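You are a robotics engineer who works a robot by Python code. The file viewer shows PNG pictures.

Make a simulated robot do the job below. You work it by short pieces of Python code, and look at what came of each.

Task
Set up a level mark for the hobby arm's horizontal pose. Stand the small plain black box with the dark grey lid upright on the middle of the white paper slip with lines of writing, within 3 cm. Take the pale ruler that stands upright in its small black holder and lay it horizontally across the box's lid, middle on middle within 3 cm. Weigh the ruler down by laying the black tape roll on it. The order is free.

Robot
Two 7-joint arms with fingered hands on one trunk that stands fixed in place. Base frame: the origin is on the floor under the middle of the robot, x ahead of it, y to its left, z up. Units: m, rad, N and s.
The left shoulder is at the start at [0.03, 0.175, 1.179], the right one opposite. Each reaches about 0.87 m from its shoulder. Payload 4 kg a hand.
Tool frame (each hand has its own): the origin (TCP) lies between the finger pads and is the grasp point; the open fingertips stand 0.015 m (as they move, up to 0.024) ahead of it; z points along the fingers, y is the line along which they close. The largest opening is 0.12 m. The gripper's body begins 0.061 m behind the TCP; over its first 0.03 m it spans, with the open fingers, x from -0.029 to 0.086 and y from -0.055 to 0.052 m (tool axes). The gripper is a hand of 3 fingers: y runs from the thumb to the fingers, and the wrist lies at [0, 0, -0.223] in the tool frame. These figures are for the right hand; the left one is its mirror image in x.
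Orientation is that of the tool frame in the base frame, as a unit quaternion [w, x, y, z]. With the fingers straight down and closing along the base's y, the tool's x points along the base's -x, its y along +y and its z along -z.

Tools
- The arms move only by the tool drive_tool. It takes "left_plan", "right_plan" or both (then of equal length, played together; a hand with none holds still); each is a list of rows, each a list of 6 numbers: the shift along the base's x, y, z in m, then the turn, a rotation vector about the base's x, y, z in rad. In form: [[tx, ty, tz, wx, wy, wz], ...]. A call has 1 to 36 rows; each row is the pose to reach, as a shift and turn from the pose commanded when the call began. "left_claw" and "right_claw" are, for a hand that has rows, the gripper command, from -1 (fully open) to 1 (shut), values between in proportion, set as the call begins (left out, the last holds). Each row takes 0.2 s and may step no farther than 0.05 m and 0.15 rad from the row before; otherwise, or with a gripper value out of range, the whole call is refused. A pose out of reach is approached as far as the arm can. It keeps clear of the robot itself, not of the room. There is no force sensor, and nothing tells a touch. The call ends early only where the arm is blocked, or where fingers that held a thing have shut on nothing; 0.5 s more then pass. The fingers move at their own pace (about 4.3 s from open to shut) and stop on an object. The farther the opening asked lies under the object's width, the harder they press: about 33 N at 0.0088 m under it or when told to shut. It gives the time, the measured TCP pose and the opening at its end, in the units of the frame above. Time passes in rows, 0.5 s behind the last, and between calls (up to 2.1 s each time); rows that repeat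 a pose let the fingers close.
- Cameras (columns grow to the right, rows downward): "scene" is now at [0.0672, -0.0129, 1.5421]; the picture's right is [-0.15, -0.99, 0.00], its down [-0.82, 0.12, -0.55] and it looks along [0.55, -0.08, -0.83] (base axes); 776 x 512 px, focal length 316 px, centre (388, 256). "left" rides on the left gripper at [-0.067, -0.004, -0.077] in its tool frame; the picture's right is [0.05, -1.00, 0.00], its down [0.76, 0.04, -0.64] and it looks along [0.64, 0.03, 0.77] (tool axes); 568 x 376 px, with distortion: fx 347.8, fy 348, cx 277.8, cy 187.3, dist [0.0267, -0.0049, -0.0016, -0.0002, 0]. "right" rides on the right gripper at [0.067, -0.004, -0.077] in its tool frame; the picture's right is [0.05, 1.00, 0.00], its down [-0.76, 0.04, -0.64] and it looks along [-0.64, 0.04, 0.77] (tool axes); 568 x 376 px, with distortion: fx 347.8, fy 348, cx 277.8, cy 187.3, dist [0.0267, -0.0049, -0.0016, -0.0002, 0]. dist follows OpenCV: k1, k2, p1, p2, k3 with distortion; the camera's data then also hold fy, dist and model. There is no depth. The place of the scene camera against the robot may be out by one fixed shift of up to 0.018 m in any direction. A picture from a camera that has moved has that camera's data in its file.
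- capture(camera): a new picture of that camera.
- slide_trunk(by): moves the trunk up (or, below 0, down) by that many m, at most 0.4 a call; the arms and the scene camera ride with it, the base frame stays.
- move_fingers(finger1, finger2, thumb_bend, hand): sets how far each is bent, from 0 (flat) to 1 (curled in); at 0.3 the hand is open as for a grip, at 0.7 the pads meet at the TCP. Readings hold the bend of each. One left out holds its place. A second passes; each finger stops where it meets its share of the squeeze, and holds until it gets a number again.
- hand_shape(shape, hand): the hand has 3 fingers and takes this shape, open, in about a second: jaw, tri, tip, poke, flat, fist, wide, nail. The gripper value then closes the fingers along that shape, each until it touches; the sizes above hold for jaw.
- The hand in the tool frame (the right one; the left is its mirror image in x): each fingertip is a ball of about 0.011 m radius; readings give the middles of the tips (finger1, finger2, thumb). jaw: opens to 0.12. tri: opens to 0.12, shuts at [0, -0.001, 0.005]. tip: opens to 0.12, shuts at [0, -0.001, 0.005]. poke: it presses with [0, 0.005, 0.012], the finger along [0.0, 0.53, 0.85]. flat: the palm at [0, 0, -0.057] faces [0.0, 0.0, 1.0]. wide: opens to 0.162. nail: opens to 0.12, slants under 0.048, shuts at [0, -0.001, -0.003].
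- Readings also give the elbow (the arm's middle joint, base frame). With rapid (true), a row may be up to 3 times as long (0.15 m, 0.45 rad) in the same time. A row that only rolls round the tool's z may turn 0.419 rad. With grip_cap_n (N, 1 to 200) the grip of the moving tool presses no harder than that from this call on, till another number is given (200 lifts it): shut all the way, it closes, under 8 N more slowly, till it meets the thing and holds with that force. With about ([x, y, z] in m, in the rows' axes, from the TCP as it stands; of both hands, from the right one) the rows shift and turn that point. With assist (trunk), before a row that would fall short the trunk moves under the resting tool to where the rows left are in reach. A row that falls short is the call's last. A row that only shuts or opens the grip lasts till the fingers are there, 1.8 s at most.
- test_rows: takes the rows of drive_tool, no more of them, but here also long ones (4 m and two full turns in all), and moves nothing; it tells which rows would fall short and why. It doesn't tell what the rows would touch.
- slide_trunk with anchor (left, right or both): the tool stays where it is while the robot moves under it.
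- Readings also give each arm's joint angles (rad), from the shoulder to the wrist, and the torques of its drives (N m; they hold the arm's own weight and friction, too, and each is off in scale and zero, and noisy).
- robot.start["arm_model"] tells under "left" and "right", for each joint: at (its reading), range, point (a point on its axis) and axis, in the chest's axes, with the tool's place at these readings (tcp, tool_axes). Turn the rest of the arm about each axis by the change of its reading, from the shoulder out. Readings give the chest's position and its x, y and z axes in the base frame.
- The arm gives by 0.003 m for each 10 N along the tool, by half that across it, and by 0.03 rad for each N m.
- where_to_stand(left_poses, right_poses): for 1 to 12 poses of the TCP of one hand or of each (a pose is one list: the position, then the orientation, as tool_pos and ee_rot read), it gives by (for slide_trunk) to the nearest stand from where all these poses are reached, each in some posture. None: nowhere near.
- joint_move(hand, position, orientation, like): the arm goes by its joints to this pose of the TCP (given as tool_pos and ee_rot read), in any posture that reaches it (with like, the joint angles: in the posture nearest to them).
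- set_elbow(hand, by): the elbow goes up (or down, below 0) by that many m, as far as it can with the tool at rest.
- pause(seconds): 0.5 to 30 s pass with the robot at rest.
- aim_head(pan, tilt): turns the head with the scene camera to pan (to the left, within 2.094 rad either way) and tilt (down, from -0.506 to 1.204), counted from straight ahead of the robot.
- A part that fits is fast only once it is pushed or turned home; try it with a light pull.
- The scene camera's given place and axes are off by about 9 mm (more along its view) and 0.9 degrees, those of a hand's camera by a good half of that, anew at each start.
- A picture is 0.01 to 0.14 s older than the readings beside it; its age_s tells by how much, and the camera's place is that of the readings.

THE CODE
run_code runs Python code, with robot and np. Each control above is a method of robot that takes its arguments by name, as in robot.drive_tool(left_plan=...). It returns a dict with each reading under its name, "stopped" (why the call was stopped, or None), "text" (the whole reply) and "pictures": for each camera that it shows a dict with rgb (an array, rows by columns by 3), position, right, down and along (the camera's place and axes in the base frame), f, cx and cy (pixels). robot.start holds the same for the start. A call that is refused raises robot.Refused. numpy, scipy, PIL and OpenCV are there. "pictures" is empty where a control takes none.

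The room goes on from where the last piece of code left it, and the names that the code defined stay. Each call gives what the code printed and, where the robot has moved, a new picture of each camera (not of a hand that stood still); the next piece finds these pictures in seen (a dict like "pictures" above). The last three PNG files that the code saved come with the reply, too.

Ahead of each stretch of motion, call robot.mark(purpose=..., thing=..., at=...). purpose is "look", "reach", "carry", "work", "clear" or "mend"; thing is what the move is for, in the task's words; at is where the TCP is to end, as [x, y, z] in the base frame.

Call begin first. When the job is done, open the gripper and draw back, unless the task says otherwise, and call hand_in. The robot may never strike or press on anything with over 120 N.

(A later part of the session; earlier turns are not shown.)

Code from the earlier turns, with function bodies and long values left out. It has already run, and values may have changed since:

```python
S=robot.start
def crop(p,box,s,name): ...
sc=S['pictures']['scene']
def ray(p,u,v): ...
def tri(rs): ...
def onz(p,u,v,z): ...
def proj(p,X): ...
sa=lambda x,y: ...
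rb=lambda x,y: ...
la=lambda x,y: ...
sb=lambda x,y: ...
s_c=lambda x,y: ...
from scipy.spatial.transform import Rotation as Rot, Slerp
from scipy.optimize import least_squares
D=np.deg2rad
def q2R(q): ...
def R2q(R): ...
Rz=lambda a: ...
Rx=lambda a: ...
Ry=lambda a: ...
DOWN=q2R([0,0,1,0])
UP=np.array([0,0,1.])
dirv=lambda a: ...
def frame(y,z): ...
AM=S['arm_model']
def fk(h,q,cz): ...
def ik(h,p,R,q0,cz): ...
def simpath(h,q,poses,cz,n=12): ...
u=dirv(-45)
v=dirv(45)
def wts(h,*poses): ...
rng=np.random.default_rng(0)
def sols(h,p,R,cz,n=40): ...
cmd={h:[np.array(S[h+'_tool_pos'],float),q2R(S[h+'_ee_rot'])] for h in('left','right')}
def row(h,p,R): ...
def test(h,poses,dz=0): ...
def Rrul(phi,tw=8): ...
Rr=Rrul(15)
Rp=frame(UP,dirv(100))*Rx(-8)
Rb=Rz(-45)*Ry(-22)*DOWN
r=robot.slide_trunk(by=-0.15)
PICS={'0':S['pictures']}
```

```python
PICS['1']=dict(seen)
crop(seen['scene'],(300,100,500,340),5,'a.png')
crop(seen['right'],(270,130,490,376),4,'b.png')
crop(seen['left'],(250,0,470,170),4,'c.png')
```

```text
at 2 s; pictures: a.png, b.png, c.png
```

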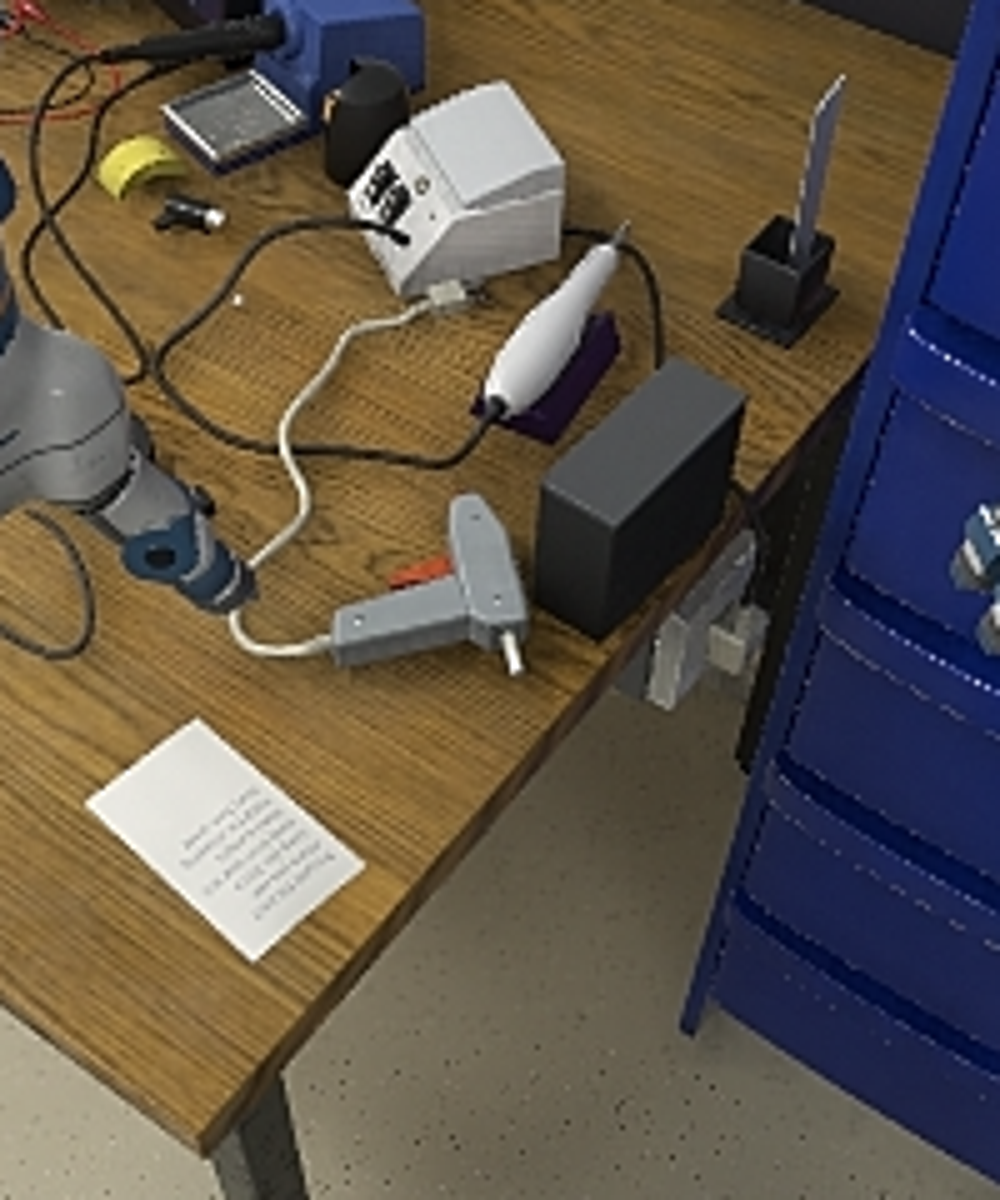

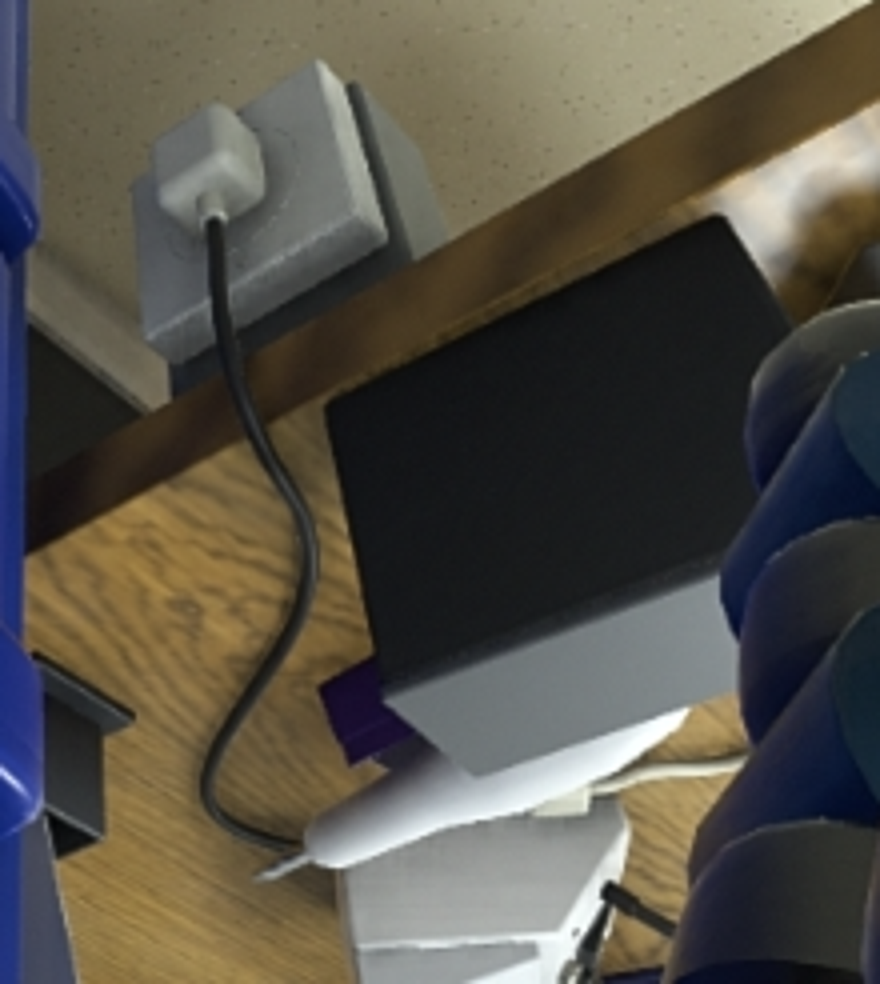

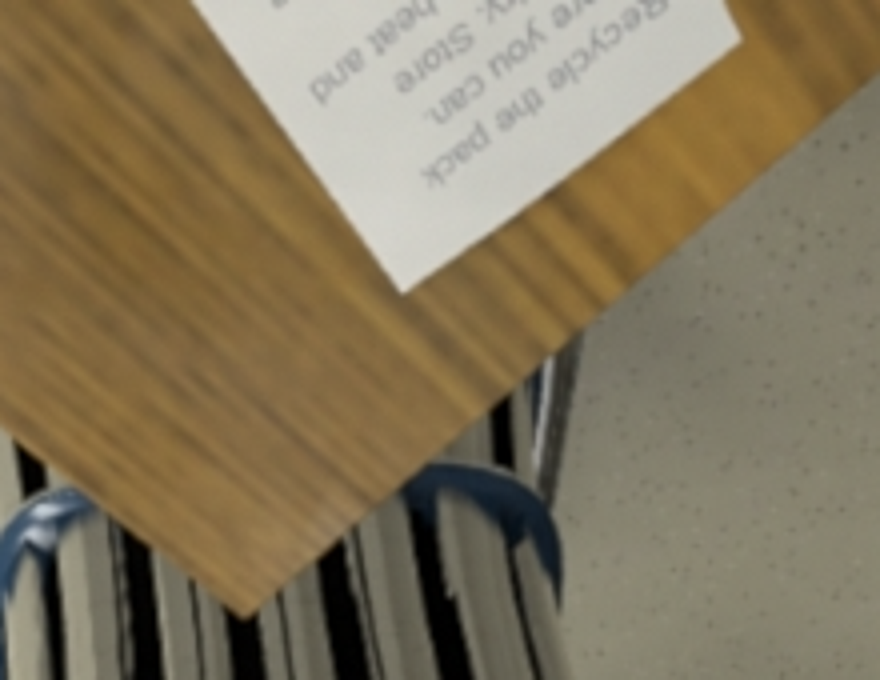

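```python
OBS=[]
def add(pid,cam,x0,y0,s,pts):
    for n,(x,y) in pts.items(): OBS.append((pid,cam,n,x0+x/s-.5,y0+y/s-.5))
add('0','scene',290,130,5,{'bA':(694,408),'bB':(753,447),'bC':(640,567),'bD':(577,525),'bCb':(630,649),'glue':(558,684),'tip':(656,266),'r1':(838,169),'r2':(815,197),'speck':(312,329),'plug':(497,326),'scr':(531,620)})
add('0','scene',310,260,8,{'tS1':(289,116),'tS2':(523,328),'tS3':(373,472),'tS4':(138,240),'tC':(298,718)})
add('0','scene',425,150,14,{'hf':(162,675),'ht':(232,538)})
add('0','right',260,80,4,{'bA':(408,539),'bB':(335,456),'bC':(680,262),'bD':(742,367),'bCb':(590,115),'bBb':(300,291),'glue':(770,82),'tip':(253,731),'r1':(92,917),'r2':(147,873),'speck':(750,703),'plug':(503,672),'hf':(156,600),'ht':(131,677),'scr':(748,211)})
add('0','left',190,0,4,{'tC':(452,350),'tS3':(558,82)})
add('1','scene',300,100,5,{'bA':(672,356),'bB':(746,397),'bC':(614,528),'bD':(540,484),'bCb':(600,641),'glue':(516,671),'tip':(629,221),'r1':(843,76),'r2':(816,108),'speck':(237,300),'plug':(449,293),'scr':(497,601),'tS1':(197,717),'tS2':(366,866),'tS3':(254,962),'tS4':(86,803),'tC':(199,1142),'hf':(718,313),'ht':(741,250)})
add('1','right',270,130,4,{'bA':(478,778),'bB':(385,697),'bCb':(720,211),'bBb':(326,402),'tip':(254,879),'hf':(136,718),'ht':(104,836)})
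add('1','left',250,0,4,{'tC':(245,621),'tS3':(403,295),'tS2':(743,40)})
CAMS=['scene','left','right']
def corr(p,c):
    M=np.c_[p['right'],p['down'],p['along']];q=dict(p)
    q['position']=np.array(p['position'])+M@c[:3];M2=M@Rot.from_rotvec(c[3:]).as_matrix()
    q['right'],q['down'],q['along']=M2.T;return q
SG={'A':(1,1),'B':(1,-1),'C':(-1,-1),'D':(-1,1)}
def boxpt(n,pose,dim,zt):
    a,b=SG[n[0]];return np.array([pose[0],pose[1],zt])+dirv(pose[2])*a*dim[0]/2+dirv(pose[2]+90)*b*dim[1]/2+UP*(0 if n.endswith('b') else dim[2])
FIT={}
def ba(verbose=True):
    names=sorted({o[2] for o in OBS if o[2][0] not in 'bc'})
    views=sorted({(o[0],o[1]) for o in OBS})
    X0=[]
    for n in names:
        rs=[ray(PICS[o[0]][o[1]],o[3],o[4]) for o in OBS if o[2]==n]
        X0+=list(rs[0][0]+rs[0][1]*(.75-rs[0][0][2])/rs[0][1][2]) if n[0]=='t' or len(rs)<2 else list(tri(rs)[0])
    x0=np.r_[np.zeros(18),.75,.614,-.196,-45,.12,.045,.085,.465,.025,-60,X0,np.zeros(6*len(views))]
    def un(x):
        C={c:x[6*i:6*i+6] for i,c in enumerate(CAMS)};P={n:x[28+3*i:31+3*i] for i,n in enumerate(names)}
        k=28+3*len(names);V={w:x[k+6*i:k+6*i+6] for i,w in enumerate(views)};return C,P,V
    def f(x):
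        C,P,V=un(x);res=[];cc={w:corr(PICS[w[0]][w[1]],C[w[1]]+V[w]) for w in views}
        for pid,cam,n,a,b in OBS:
            X=boxpt(n[1:],x[19:22],x[22:25],x[18]) if n[0]=='b' else boxpt(n[1:],x[25:28],x[22:25],x[18]) if n[0]=='c' else P[n]
            res+=list((proj(cc[(pid,cam)],X)-[a,b])/.5)
        for n in names:
            if n[0]=='t':res.append((P[n][2]-x[18])/.0005)
        for c in CAMS: res+=list(C[c]/([.01]*3+[D(.7)]*3 if c=='scene' else [.0035]*3+[D(.4)]*3))
        for w in views: res+=list(V[w]/([.0005]*3+[D(.08)]*3))
        res+=list((x[25:28]-x0[25:28])*[1,1,.001])
        return np.array(res)
    r=least_squares(f,x0,loss='soft_l1',f_scale=2,x_scale='jac');C,P,V=un(r.x)
    sd=np.sqrt(np.diag(np.linalg.pinv(r.jac.T@r.jac)))
    FIT.update(C=C,P=P,V=V,zt=r.x[18],box=r.x[19:22],dim=r.x[22:25],box2=r.x[25:28])
    if verbose:
        for c in CAMS:print(c,C[c][:3],np.rad2deg(C[c][3:]))
        print('zt,box,dim,box2',r.x[18:28],'\nsd',sd[18:28])
        for i,n in enumerate(names):print(n,P[n],sd[28+3*i:31+3*i])
        e=r.fun[:2*len(OBS)].reshape(-1,2)*.5;print('rms',np.sqrt((e**2).mean()))
        for o,q in zip(OBS,e):
            if np.linalg.norm(q)>1.2:print('  bad',o[:3],q)
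def cam(pid,c): return corr(PICS[pid][c],FIT['C'][c]+FIT['V'].get((pid,c),0))
ba()
print(np.mean([FIT['P']['tS%d'%i] for i in (1,2,3,4)],0))
```

```text
scene [ 0.0196 -0.0079 -0.0095] [-1.0111 -0.53    0.3047]
left [0.0037 0.0034 0.0025] [-0.4322  0.108  -0.1607]
right [0.0059 0.0025 0.0048] [ 0.5731 -0.6551  0.3618]
zt,box,dim,box2 [  0.7622   0.5954  -0.2038 -48.9758   0.1099   0.0446   0.0881   0.465
   0.025  -60.    ] 
sd [   0.0039    0.0035    0.0038    0.4525    0.0009    0.0006    0.001
    1.        1.     1000.0842]
glue [ 0.5233 -0.1299  0.7738] [0.0036 0.0038 0.0043]
hf [ 0.7811 -0.2968  0.7552] [0.0054 0.0045 0.0049]
ht [ 0.7865 -0.3087  0.795 ] [0.0053 0.0046 0.0045]
plug [ 0.8138 -0.1392  0.7619] [0.0056 0.0045 0.0053]
r1 [ 0.7467 -0.3285  0.9291] [0.0052 0.0044 0.0041]
r2 [ 0.7317 -0.3117  0.9226] [0.005  0.0043 0.004 ]
scr [ 0.5647 -0.1241  0.78  ] [0.0038 0.0039 0.0046]
speck [ 0.8426 -0.0135  0.7503] [0.006  0.0048 0.0056]
tC [0.3105 0.0433 0.7621] [0.0036 0.0037 0.0039]
tS1 [0.5279 0.0298 0.7622] [0.0038 0.0039 0.0039]
tS2 [ 0.4321 -0.0433  0.7622] [0.0033 0.0037 0.0039]
tS3 [0.3887 0.0129 0.7622] [0.0034 0.0036 0.0039]
tS4 [0.486  0.0856 0.7622] [0.0038 0.004  0.0039]
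tip [ 0.8597 -0.2463  0.763 ] [0.0054 0.0049 0.0039]
rms 0.8079499746765797
  bad ('0', 'scene', 'tip') [-3.2966 -1.2617]
  bad ('1', 'scene', 'tip') [-4.086   0.8756]
  bad ('1', 'right', 'bBb') [-0.4803  1.4035]
  bad ('1', 'right', 'tip') [-1.1087 -6.2941]
[0.4587 0.0212 0.7622]
at 2 s; pictures: none, as the robot has not moved
```

```python
OBS=[o for o in OBS if o[2]!='tip']
ba()
print(np.mean([FIT['P']['tS%d'%i] for i in (1,2,3,4)],0))
p=robot.capture(camera='scene')['pictures']['scene']
crop(p,(430,105,490,180),14,'a.png')
```

```text
scene [ 0.008  -0.0039 -0.0072] [-0.5387  0.1806  0.4818]
left [0.0027 0.0028 0.0007] [-0.3245  0.0006 -0.0921]
right [0.0034 0.0009 0.004 ] [-0.1655 -0.1514  0.0605]
zt,box,dim,box2 [  0.7644   0.5968  -0.2023 -48.3843   0.1102   0.0445   0.0886   0.465
   0.025  -60.    ] 
sd [  0.0036   0.0033   0.0033   0.413    0.0008   0.0006   0.0009   1.
   1.     999.9157]
glue [ 0.5243 -0.1289  0.7765] [0.0033 0.0033 0.004 ]
hf [ 0.7751 -0.2949  0.7668] [0.005  0.0039 0.0043]
ht [ 0.781  -0.3065  0.8053] [0.0048 0.0039 0.004 ]
plug [ 0.806  -0.1397  0.775 ] [0.0052 0.004  0.0047]
r1 [ 0.7429 -0.3265  0.936 ] [0.0048 0.0038 0.0037]
r2 [ 0.7287 -0.31    0.9291] [0.0046 0.0037 0.0037]
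scr [ 0.5649 -0.1235  0.7841] [0.0036 0.0034 0.0042]
speck [ 0.8329 -0.0162  0.7648] [0.0055 0.0042 0.005 ]
tC [0.3138 0.045  0.7643] [0.0034 0.0033 0.0036]
tS1 [0.5305 0.03   0.7644] [0.0036 0.0035 0.0036]
tS2 [ 0.4344 -0.0416  0.7644] [0.0031 0.0032 0.0036]
tS3 [0.3915 0.0145 0.7645] [0.0031 0.0032 0.0036]
tS4 [0.4889 0.0858 0.7644] [0.0036 0.0036 0.0036]
rms 0.3025936780581599
[0.4613 0.0222 0.7644]
at 2 s; pictures: a.png
```

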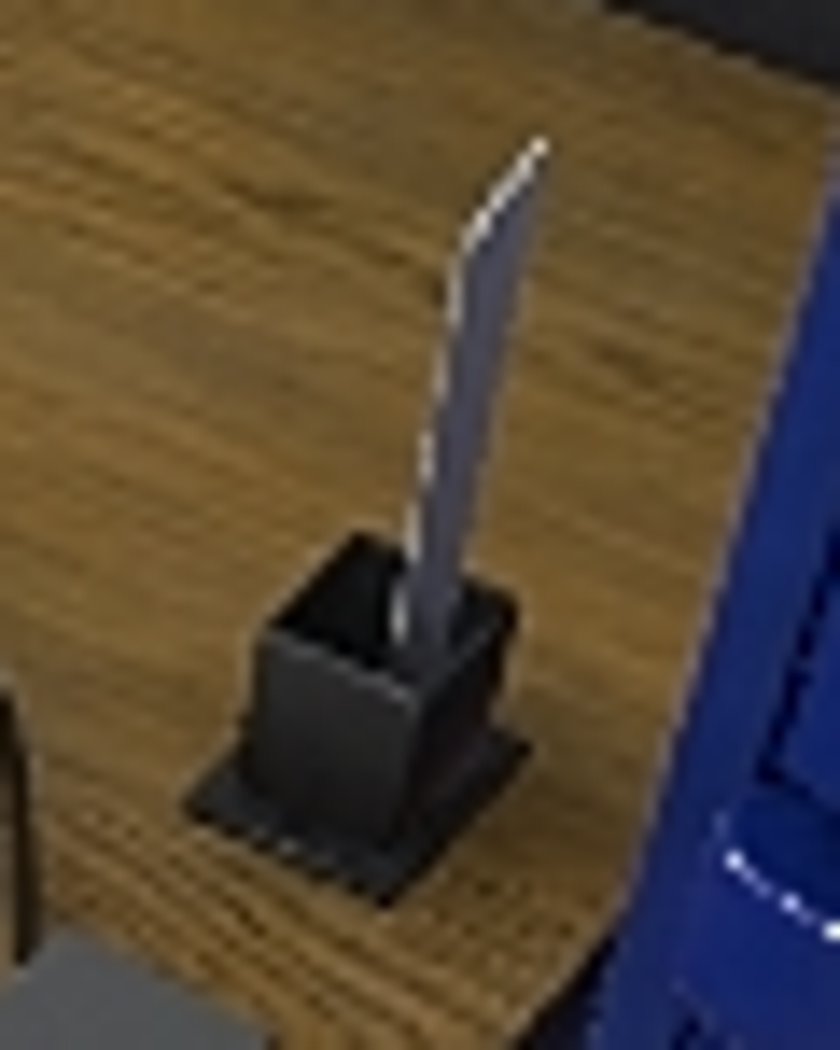

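```python
from scipy.ndimage import gaussian_filter1d
def path(h,wps,vmax=.035,wmax=.11,round_=.08):
    P=[cmd[h][0]]+[np.array(p,float) for p,_ in wps];Rs=[cmd[h][1]]+[R for _,R in wps]
    c=[max(np.linalg.norm(P[i+1]-P[i])/vmax,(Rs[i+1]*Rs[i].inv()).magnitude()/wmax,1e-3) for i in range(len(wps))]
    T=np.r_[0,np.cumsum(c)];N=400;s=np.linspace(0,T[-1],N)
    Q=[Rs[0].as_quat()]
    X=np.array([np.interp(s,T,np.array(P)[:,k]) for k in range(3)]).T
    Q=Slerp(T,Rot.concatenate(Rs))(s).as_quat()
    for i in range(1,N):
        if Q[i]@Q[i-1]<0:Q[i]*=-1
    Y=np.c_[X,Q]
    if len(wps)>1 and round_:
        Y=gaussian_filter1d(np.r_[2*Y[0]-Y[:0:-1],Y,2*Y[-1]-Y[-2::-1]],min(round_*N,.6*N/T[-1]),axis=0)[N-1:2*N-1]
    n=max(2,int(np.ceil(T[-1]+2)));vel=np.minimum(1,np.minimum(np.arange(n)+1,n-np.arange(n))/3);tt=np.cumsum(vel)/vel.sum()*T[-1]
    Z=np.array([np.interp(tt,s,Y[:,k]) for k in range(7)]).T
    return [(z[:3],Rot.from_quat(z[3:])) for z in Z]
claw=lambda w:float(1-2*w/.12)
def show(r,hs):
    print('t',r['t'],'stopped',r['stopped'],'chest',r['chest position'])
    for h in hs:
        print(h,'pos',r[h+'_tool_pos'],'err',np.array(r[h+'_tool_pos'])-cmd[h][0],'roterr',np.rad2deg((q2R(r[h+'_ee_rot'])*cmd[h][1].inv()).as_rotvec()).round(2),'w',r[h+'_grip_width'])
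        print('  tips',r[h+'_fingertips'],'bend',r[h+'_bend'],'\n  q',r[h+'_joint angles'],'elbow',r[h+'_elbow'],'\n  tau',r[h+'_joint torques'])
def go(h,poses,w=None,**kw):
    a={h+'_plan':[row(h,p,R) for p,R in poses]}
    if w is not None:a[h+'_claw']=claw(w)
    r=robot.drive_tool(**a,**kw);cmd[h]=[np.array(poses[-1][0]),poses[-1][1]];show(r,[h])
    if r['stopped']:print(r['text'])
    return r
Rb=Rz(-48.4)*Ry(-18)*DOWN
pb=np.array([.5968,-.2023,.828])
robot.mark(purpose="reach",thing="small plain black box with the dark grey lid",at=pb.tolist())
r=go('left',path('left',[(pb+[-.007,.008,.072],Rb)]),w=.085)
```

```text
t 5.2 stopped None chest [0.0008, 0.0002, 1.0297]
left pos [0.5905, -0.1921, 0.9002] err [0.0007 0.0022 0.0002] roterr [ 0.01 -0.06 -0.15] w 0.0845
  tips [[-0.0151, 0.0529, 0.0058], [0.0146, 0.0533, 0.0056], [0.0, -0.0537, 0.0026]] bend [0.42, 0.42, 0.42] 
  q [-0.506, 1.197, 0.141, 0.894, -0.41, 0.969, 1.456] elbow [0.3107, 0.0568, 1.1653] 
  tau [-4.35, -19.63, 2.04, -5.1, 0.08, -0.5, 0.03]
at 5 s; pictures: scene, left
```

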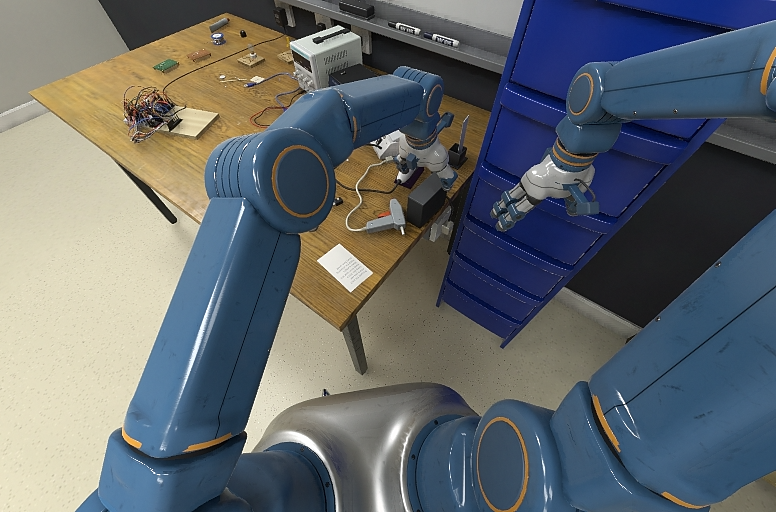

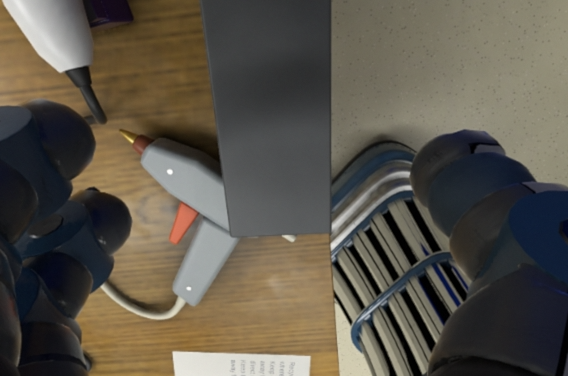

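```python
PICS['2']=dict(seen)
crop(seen['left'],(150,150,370,376),5,'a.png')
c=cam('2','left')
for n in 'ABCD':print(n,proj(c,boxpt(n,FIT['box'],FIT['dim'],FIT['zt'])))
for n in ('tS1','tS2','glue'):print(n,proj(c,FIT['P'][n]))
crop(seen['scene'],(100,10,400,160),4,'b.png')
```

```text
A [199.2243 -52.1993]
B [331.5673 -61.3086]
C [329.6577 229.2599]
D [233.0841 232.7525]
tS1 [172.7044 347.2812]
tS2 [308.7931 352.6525]
glue [293.4181 236.1543]
at 5 s; pictures: a.png, b.png
```

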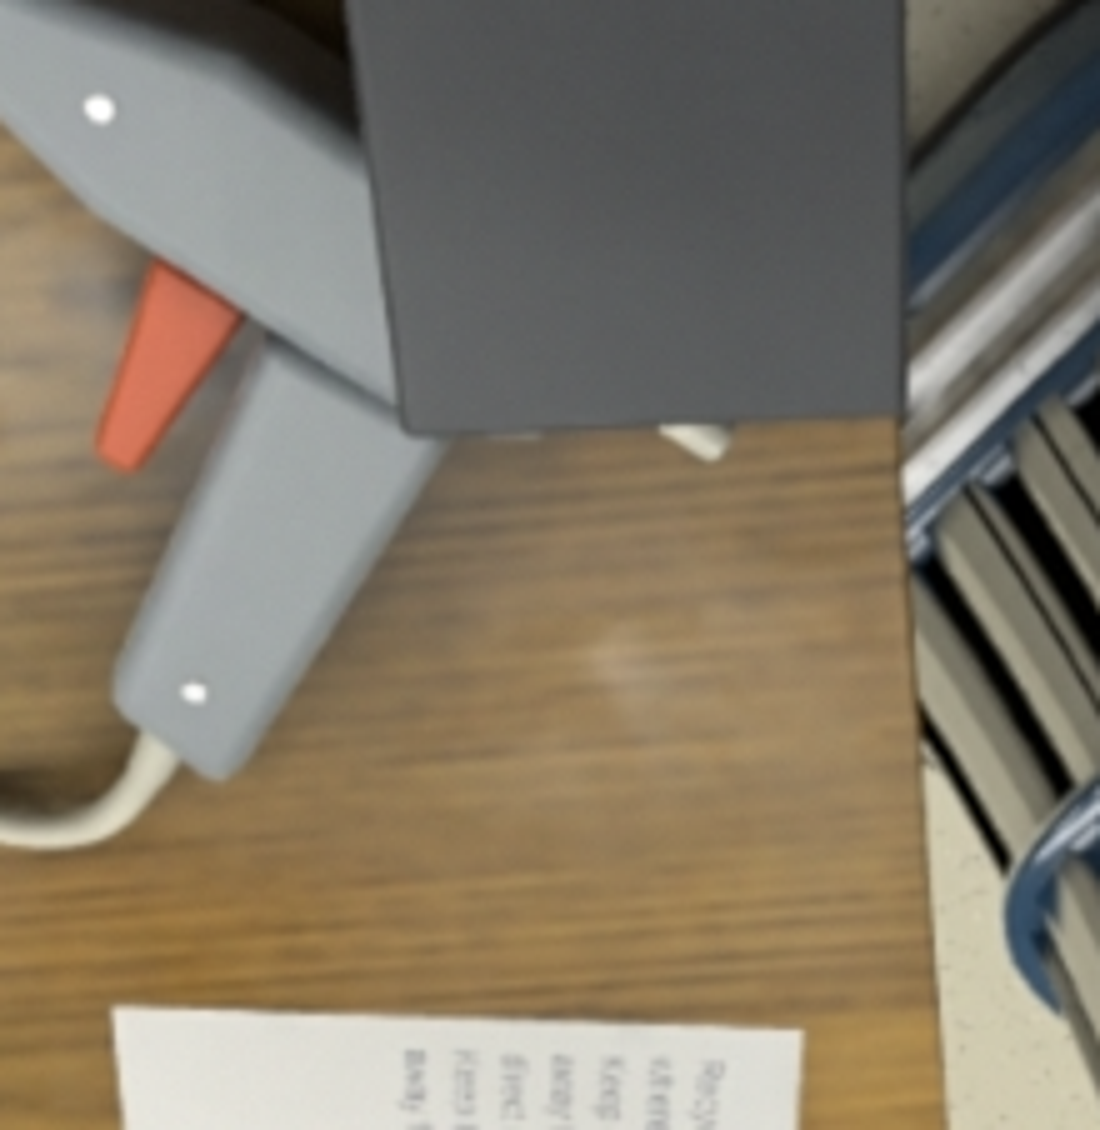

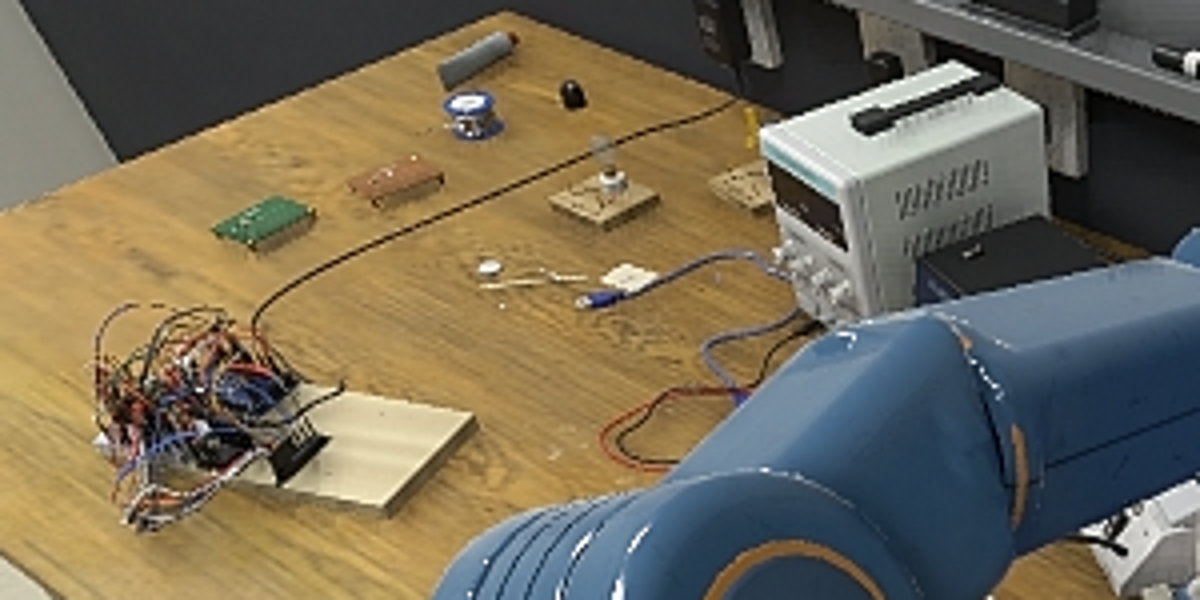

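```python
add('2','left',150,150,5,{'bD':(401,436),'bC':(903,416),'tS1':(110,1006),'tS2':(805,1031),'glue':(724,444)})
ba()
bx=FIT['box'];zt=FIT['zt']
Rb=Rz(bx[2])*Ry(-18)*DOWN
pb=np.array([bx[0],bx[1],zt+FIT['dim'][2]-.024])
assert np.linalg.norm(pb-[.5968,-.2023,.828])<.008
robot.mark(purpose="reach",thing="small plain black box with the dark grey lid",at=pb.tolist())
pbc=pb-[.0005,.001,0]
r=go('left',path('left',[(pbc,Rb)],vmax=.025))
r=go('left',[(pbc,Rb)]*2,w=0,grip_cap_n=20)
```

```text
scene [ 0.0088 -0.0031 -0.0086] [-0.4717  0.1124  0.2988]
left [0.0038 0.0036 0.003 ] [-0.4047 -0.0392  0.0341]
right [0.0037 0.0016 0.0018] [-0.1973 -0.064  -0.0544]
zt,box,dim,box2 [  0.7667   0.5959  -0.2013 -48.2649   0.1102   0.0449   0.0886   0.465
   0.025  -60.    ] 
sd [   0.0033    0.0023    0.0021    0.3429    0.0008    0.0005    0.0008
    1.        1.     1000.2022]
glue [ 0.5227 -0.1289  0.7793] [0.0021 0.002  0.0034]
hf [ 0.7746 -0.2936  0.769 ] [0.0043 0.0027 0.0041]
ht [ 0.7805 -0.3052  0.8076] [0.004  0.0027 0.0038]
plug [ 0.8047 -0.1383  0.7774] [0.0045 0.003  0.0044]
r1 [ 0.7427 -0.3253  0.9381] [0.004  0.0026 0.0035]
r2 [ 0.7283 -0.3087  0.9311] [0.0038 0.0025 0.0035]
scr [ 0.5635 -0.1229  0.7867] [0.0027 0.0024 0.0039]
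speck [ 0.8311 -0.0149  0.7674] [0.0048 0.0035 0.0046]
tC [0.3128 0.0444 0.7664] [0.0022 0.0023 0.0033]
tS1 [0.529  0.0305 0.7667] [0.0025 0.0027 0.0033]
tS2 [ 0.4323 -0.0416  0.7667] [0.0019 0.0021 0.0033]
tS3 [0.3899 0.014  0.7668] [0.002  0.0023 0.0033]
tS4 [0.487  0.0858 0.7667] [0.0028 0.0029 0.0033]
rms 0.3034622006249136
  bad ('0', 'scene', 'bCb') [-0.2422  1.2273]
t 6.7 stopped None chest [0.0009, 0.0002, 1.0297]
left pos [0.5969, -0.2023, 0.8294] err [ 0.0015  0.     -0.0019] roterr [ 0.03  0.07 -0.04] w 0.0845
  tips [[-0.0151, 0.0529, 0.0058], [0.0146, 0.0533, 0.0056], [0.0, -0.0537, 0.0026]] bend [0.42, 0.42, 0.42] 
  q [-0.49, 1.333, 0.119, 0.841, -0.41, 0.881, 1.45] elbow [0.3202, 0.0399, 1.1259] 
  tau [-3.91, -20.57, 1.33, -4.16, -0.02, -0.75, 0.0]
t 10.0 stopped None chest [0.001, 0.0001, 1.0297]
left pos [0.5959, -0.2037, 0.8308] err [ 0.0005 -0.0014 -0.0005] roterr [ 0.03  0.07 -0.04] w 0.0418
  tips [[-0.0153, 0.0315, 0.0045], [0.0149, 0.032, 0.005], [-0.0006, -0.0316, 0.0032]] bend [0.56, 0.56, 0.56] 
  q [-0.492, 1.332, 0.119, 0.843, -0.41, 0.881, 1.452] elbow [0.3225, 0.0399, 1.1271] 
  tau [-4.41, -20.74, 1.43, -4.93, 0.1, -0.7, -0.01]
at 10 s; pictures: scene, left
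```

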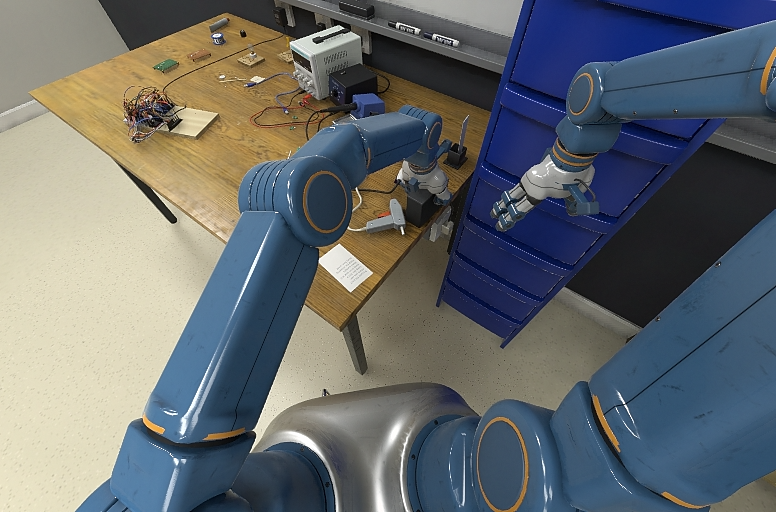

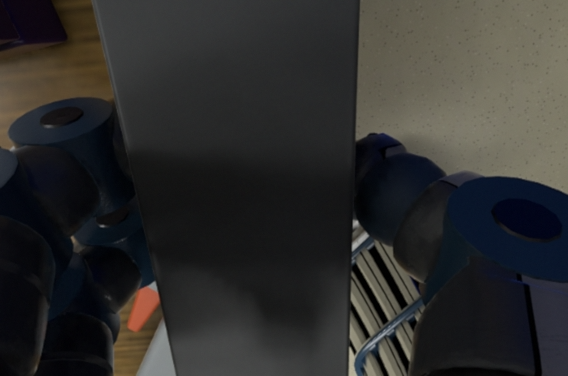

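```python
PICS['3']=dict(seen)
slip=np.mean([FIT['P']['tS%d'%i] for i in (1,2,3,4)],0)
Rb2=Rz(-61)*Ry(-18)*DOWN
ps=np.array([slip[0],slip[1]-.001,pbc[2]])
robot.mark(purpose="carry",thing="small plain black box with the dark grey lid",at=ps.tolist())
r=go('left',path('left',[(pbc+[0,.003,.068],Rb),(ps+[0,0,.068],Rb2),(ps+[0,0,.018],Rb2)],vmax=.03))
```

```text
t 13.5 stopped None chest [0.0009, 0.0, 1.0297]
left pos [0.458, 0.0215, 0.849] err [-0.0016  0.0003 -0.0003] roterr [ 0.   -0.01  0.29] w 0.0418
  tips [[-0.0153, 0.0315, 0.0045], [0.0149, 0.032, 0.005], [-0.0006, -0.0316, 0.0032]] bend [0.56, 0.56, 0.56] 
  q [-0.096, 0.637, 0.183, 2.004, -0.538, 0.431, 1.203] elbow [0.2523, 0.2348, 1.2721] 
  tau [-3.33, -14.12, 2.42, -3.57, 0.14, -0.57, -0.11]
at 13 s; pictures: scene, left
```

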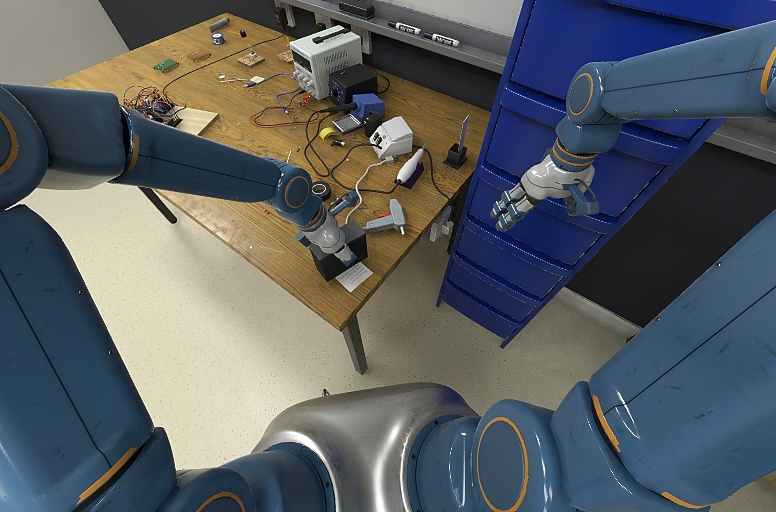

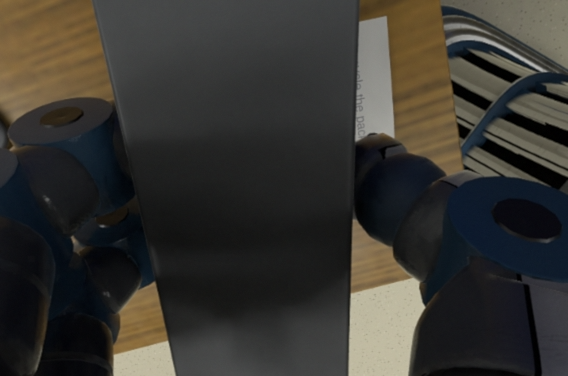

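```python
PICS['4']=dict(seen)
crop(seen['scene'],(295,160,365,220),14,'a.png')
crop(sc,(305,205,365,255),14,'b.png')
ps2=ps+[.001,.0005,-.0015]
r=go('left',path('left',[(ps2,Rb2)],vmax=.012))
robot.mark(purpose="clear",thing="small plain black box with the dark grey lid",at=(ps2+[0,0,.08]).tolist())
r=go('left',[(ps2,Rb2)],w=.075)
```

```text
t 14.5 stopped None chest [0.001, 0.0002, 1.0297]
left pos [0.4592, 0.0215, 0.8306] err [-0.0014 -0.0002  0.0008] roterr [ 0.02 -0.02  0.19] w 0.0418
  tips [[-0.0153, 0.0315, 0.0045], [0.0149, 0.032, 0.005], [-0.0006, -0.0316, 0.0032]] bend [0.56, 0.56, 0.56] 
  q [-0.105, 0.677, 0.152, 2.002, -0.557, 0.386, 1.21] elbow [0.263, 0.2256, 1.2613] 
  tau [-3.41, -14.39, 2.68, -2.83, 0.01, -0.8, 0.04]
t 15.9 stopped None chest [0.0009, 0.0002, 1.0297]
left pos [0.4595, 0.0214, 0.8307] err [-0.0011 -0.0003  0.0009] roterr [ 0.   -0.01  0.29] w 0.0736
  tips [[-0.0149, 0.0468, 0.0045], [0.0144, 0.0467, 0.0054], [0.0, -0.0486, 0.0027]] bend [0.45, 0.45, 0.46] 
  q [-0.105, 0.679, 0.152, 2.0, -0.557, 0.386, 1.21] elbow [0.263, 0.2256, 1.2613] 
  tau [-3.28, -13.46, 2.23, -2.43, 0.05, -0.52, 0.03]
at 16 s; pictures: scene, left, a.png, b.png
```

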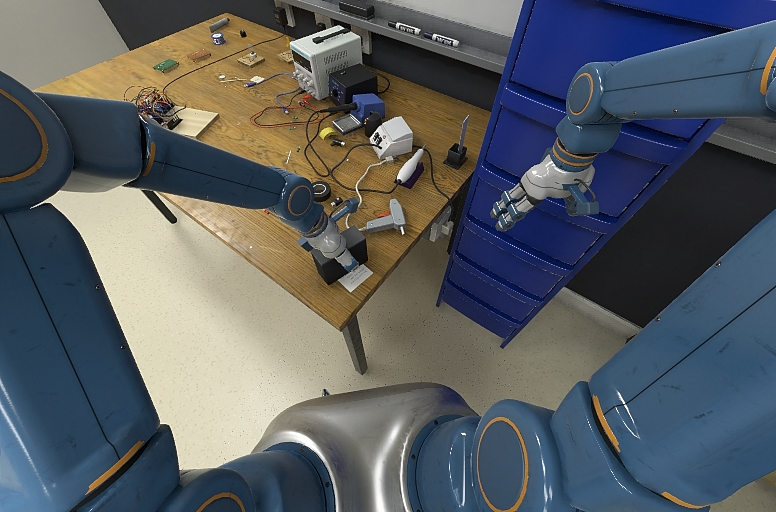

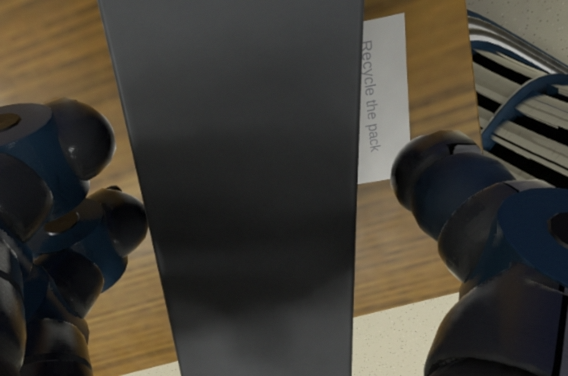

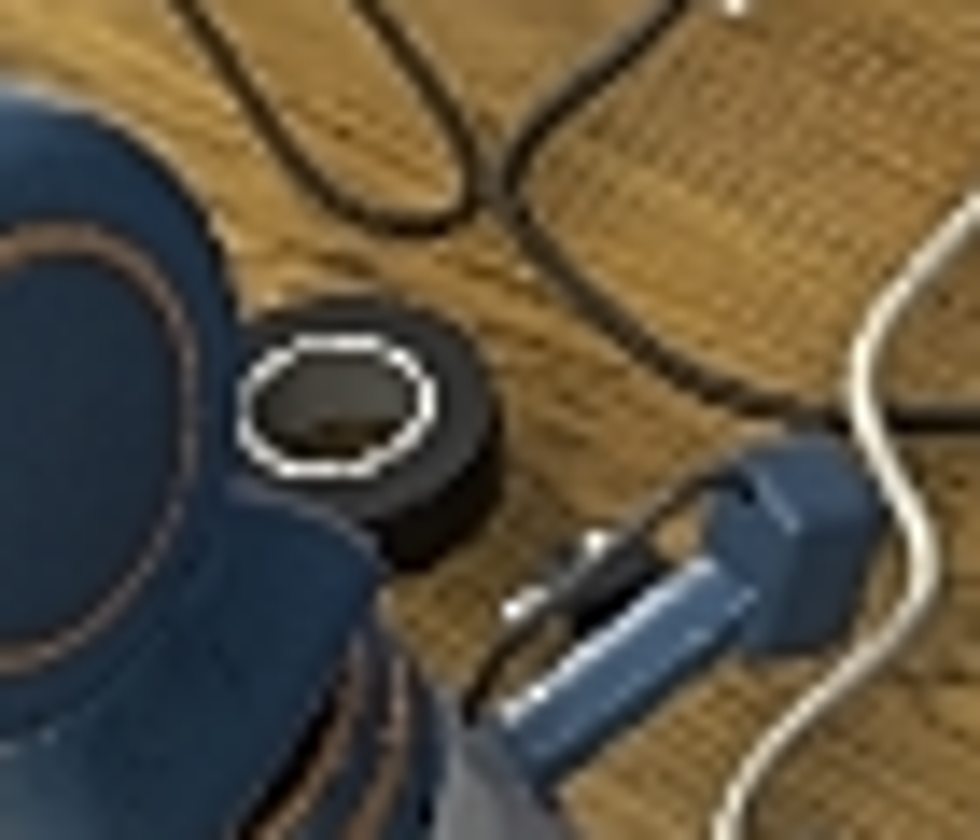

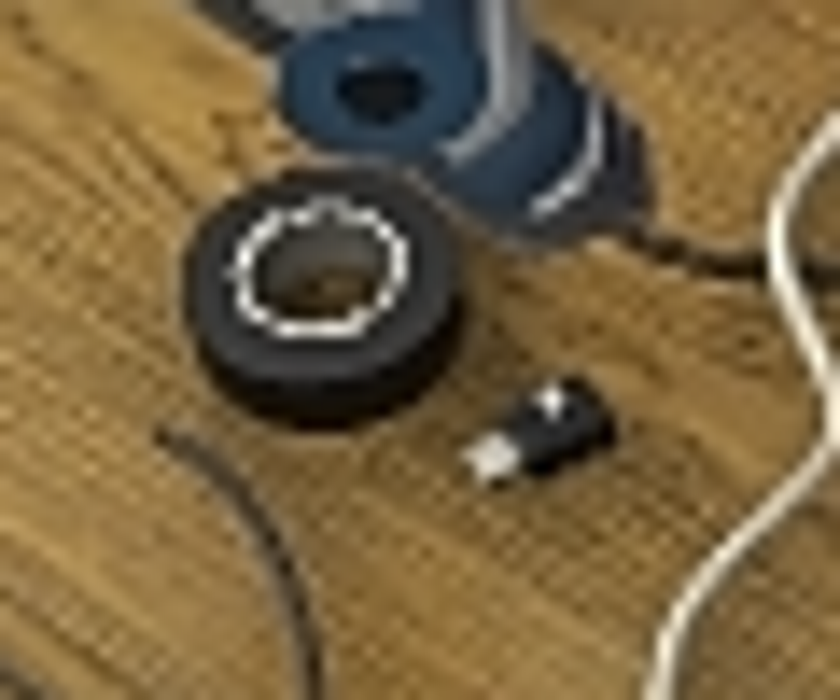

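```python
c0=cam('0','scene');c4=cam('4','scene');c1=cam('1','scene')
f0=lambda x,y:(305+x/14-.5,205+y/14-.5);f4=lambda x,y:(295+x/14-.5,160+y/14-.5);f1=lambda x,y:(430+x/14-.5,105+y/14-.5)
print(tri([ray(c0,*f0(321,270)),ray(c4,*f4(336,407))]))
for h in(.019,.022):
    print(h,onz(c0,*f0(321,270),zt+h),onz(c4,*f4(336,407),zt+h),'edge',onz(c0,*f0(181,290),zt+h),onz(c0,*f0(463,262),zt+h),'near bottom',onz(c0,*f0(325,434),zt))
print('usb',onz(c0,*f0(470,470),zt+.005),onz(c0,*f0(570,380),zt+.008),onz(c0,*f0(618,425),zt+.004),'cable',onz(c0,*f0(160,432),zt),onz(c4,*f4(410,228),zt),onz(c4,*f4(600,310),zt))
print('holder foot',[onz(c1,*f1(*q),zt+.002) for q in [(180,808),(384,908),(534,748)]])
print('holder rim',[onz(c1,*f1(*q),zt+.042) for q in [(256,630),(412,700),(520,596),(362,534)]])
print('cab',[onz(c0,*q,0) for q in [(434,319),(493,357)]])
o,d=ray(c0,510,50);o2,d2=ray(cam('0','right'),277,160)
t=np.linalg.solve(np.c_[d[:2],-d2[:2]],(o2-o)[:2]);print('cab corner',o+d*t[0])
```

```text
(array([0.7045, 0.0704, 0.7857]), [0.0, 0.0])
0.019 [0.7045 0.0704 0.7857] [0.7045 0.0704 0.7857] edge [0.7035 0.1012 0.7857] [0.7019 0.0392 0.7857] near bottom [0.6737 0.0741 0.7667]
0.022 [0.7019 0.0701 0.7887] [0.7013 0.07   0.7887] edge [0.701  0.1007 0.7887] [0.6994 0.039  0.7887] near bottom [0.6737 0.0741 0.7667]
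usb [0.6551 0.0427 0.7717] [0.6741 0.019  0.7747] [0.6632 0.0098 0.7707] cable [0.6798 0.1101 0.7667] [0.7731 0.0566 0.7667] [0.7434 0.0196 0.7667]
holder foot [array([ 0.774 , -0.2926,  0.7687]), array([ 0.7376, -0.3269,  0.7687]), array([ 0.7808, -0.3719,  0.7687])]
holder rim [array([ 0.7791, -0.304 ,  0.8087]), array([ 0.7533, -0.3296,  0.8087]), array([ 0.7811, -0.3604,  0.8087]), array([ 0.8054, -0.3336,  0.8087])]
cab [array([ 0.6437, -0.3503,  0.    ]), array([ 0.4102, -0.5877,  0.    ])]
cab corner [ 0.6535 -0.3373  1.2728]
at 16 s; pictures: none, as the robot has not moved
```

```python
PICS['5']=dict(seen)
add('0','scene',305,205,14,{'roll':(321,270)});add('4','scene',295,160,14,{'roll':(336,407)})
Rt=Rz(-7)*Ry(-13)*DOWN
ph=np.array([.700,.071,.87])
robot.mark(purpose="reach",thing="black tape roll",at=ph.tolist())
pl=path('left',[(ps2+[0,0,.075],Rb2),([.60,.055,.905],Rz(-25)*Ry(-15)*DOWN),(ph,Rt)],vmax=.033)
print(test('left',pl))
r=go('left',pl,w=.082)
```

```text
every row is in reach
left fingertips at the last pose, as now bent (base frame): [[0.721, 0.116, 0.868], [0.692, 0.12, 0.861], [0.694, 0.023, 0.866]]
t 19.2 stopped None chest [0.0009, 0.0003, 1.0297]
left pos [0.6997, 0.0724, 0.8685] err [-0.0003  0.0014 -0.0015] roterr [ 0.12  0.22 -0.03] w 0.0813
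  tips [[-0.0146, 0.0515, 0.0049], [0.0148, 0.0503, 0.0049], [-0.0002, -0.0529, 0.0033]] bend [0.43, 0.43, 0.43] 
  q [-0.201, 1.232, -0.079, 0.637, -0.311, 1.121, 1.703] elbow [0.353, 0.1417, 1.1217] 
  tau [-5.05, -20.27, 1.22, -5.16, -0.08, -0.48, -0.01]
at 19 s; pictures: scene, left
```

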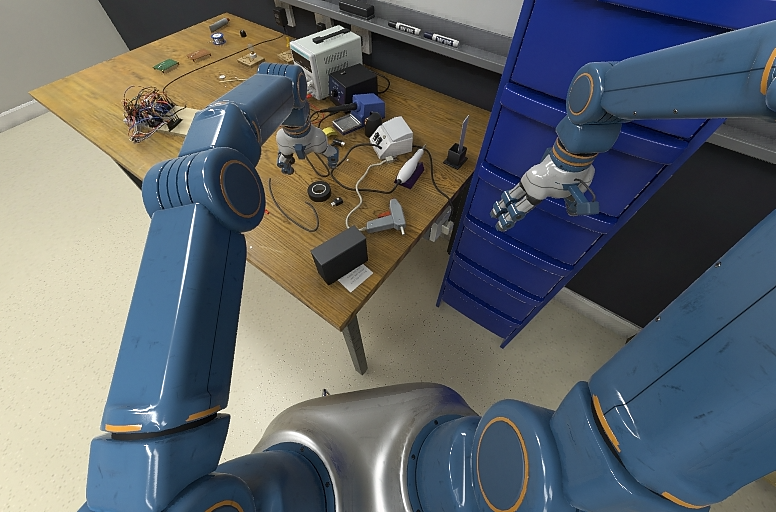

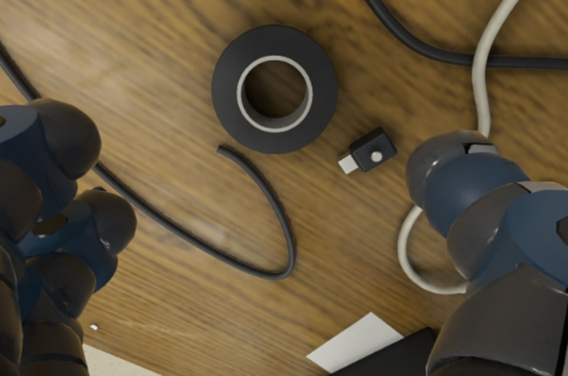

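```python
PICS['6']=dict(seen)
crop(seen['scene'],(295,215,385,305),11,'a.png')
crop(seen['left'],(200,10,450,376),3,'b.png')
crop(seen['scene'],(430,105,490,180),14,'c.png')
```

```text
at 19 s; pictures: a.png, b.png, c.png
```

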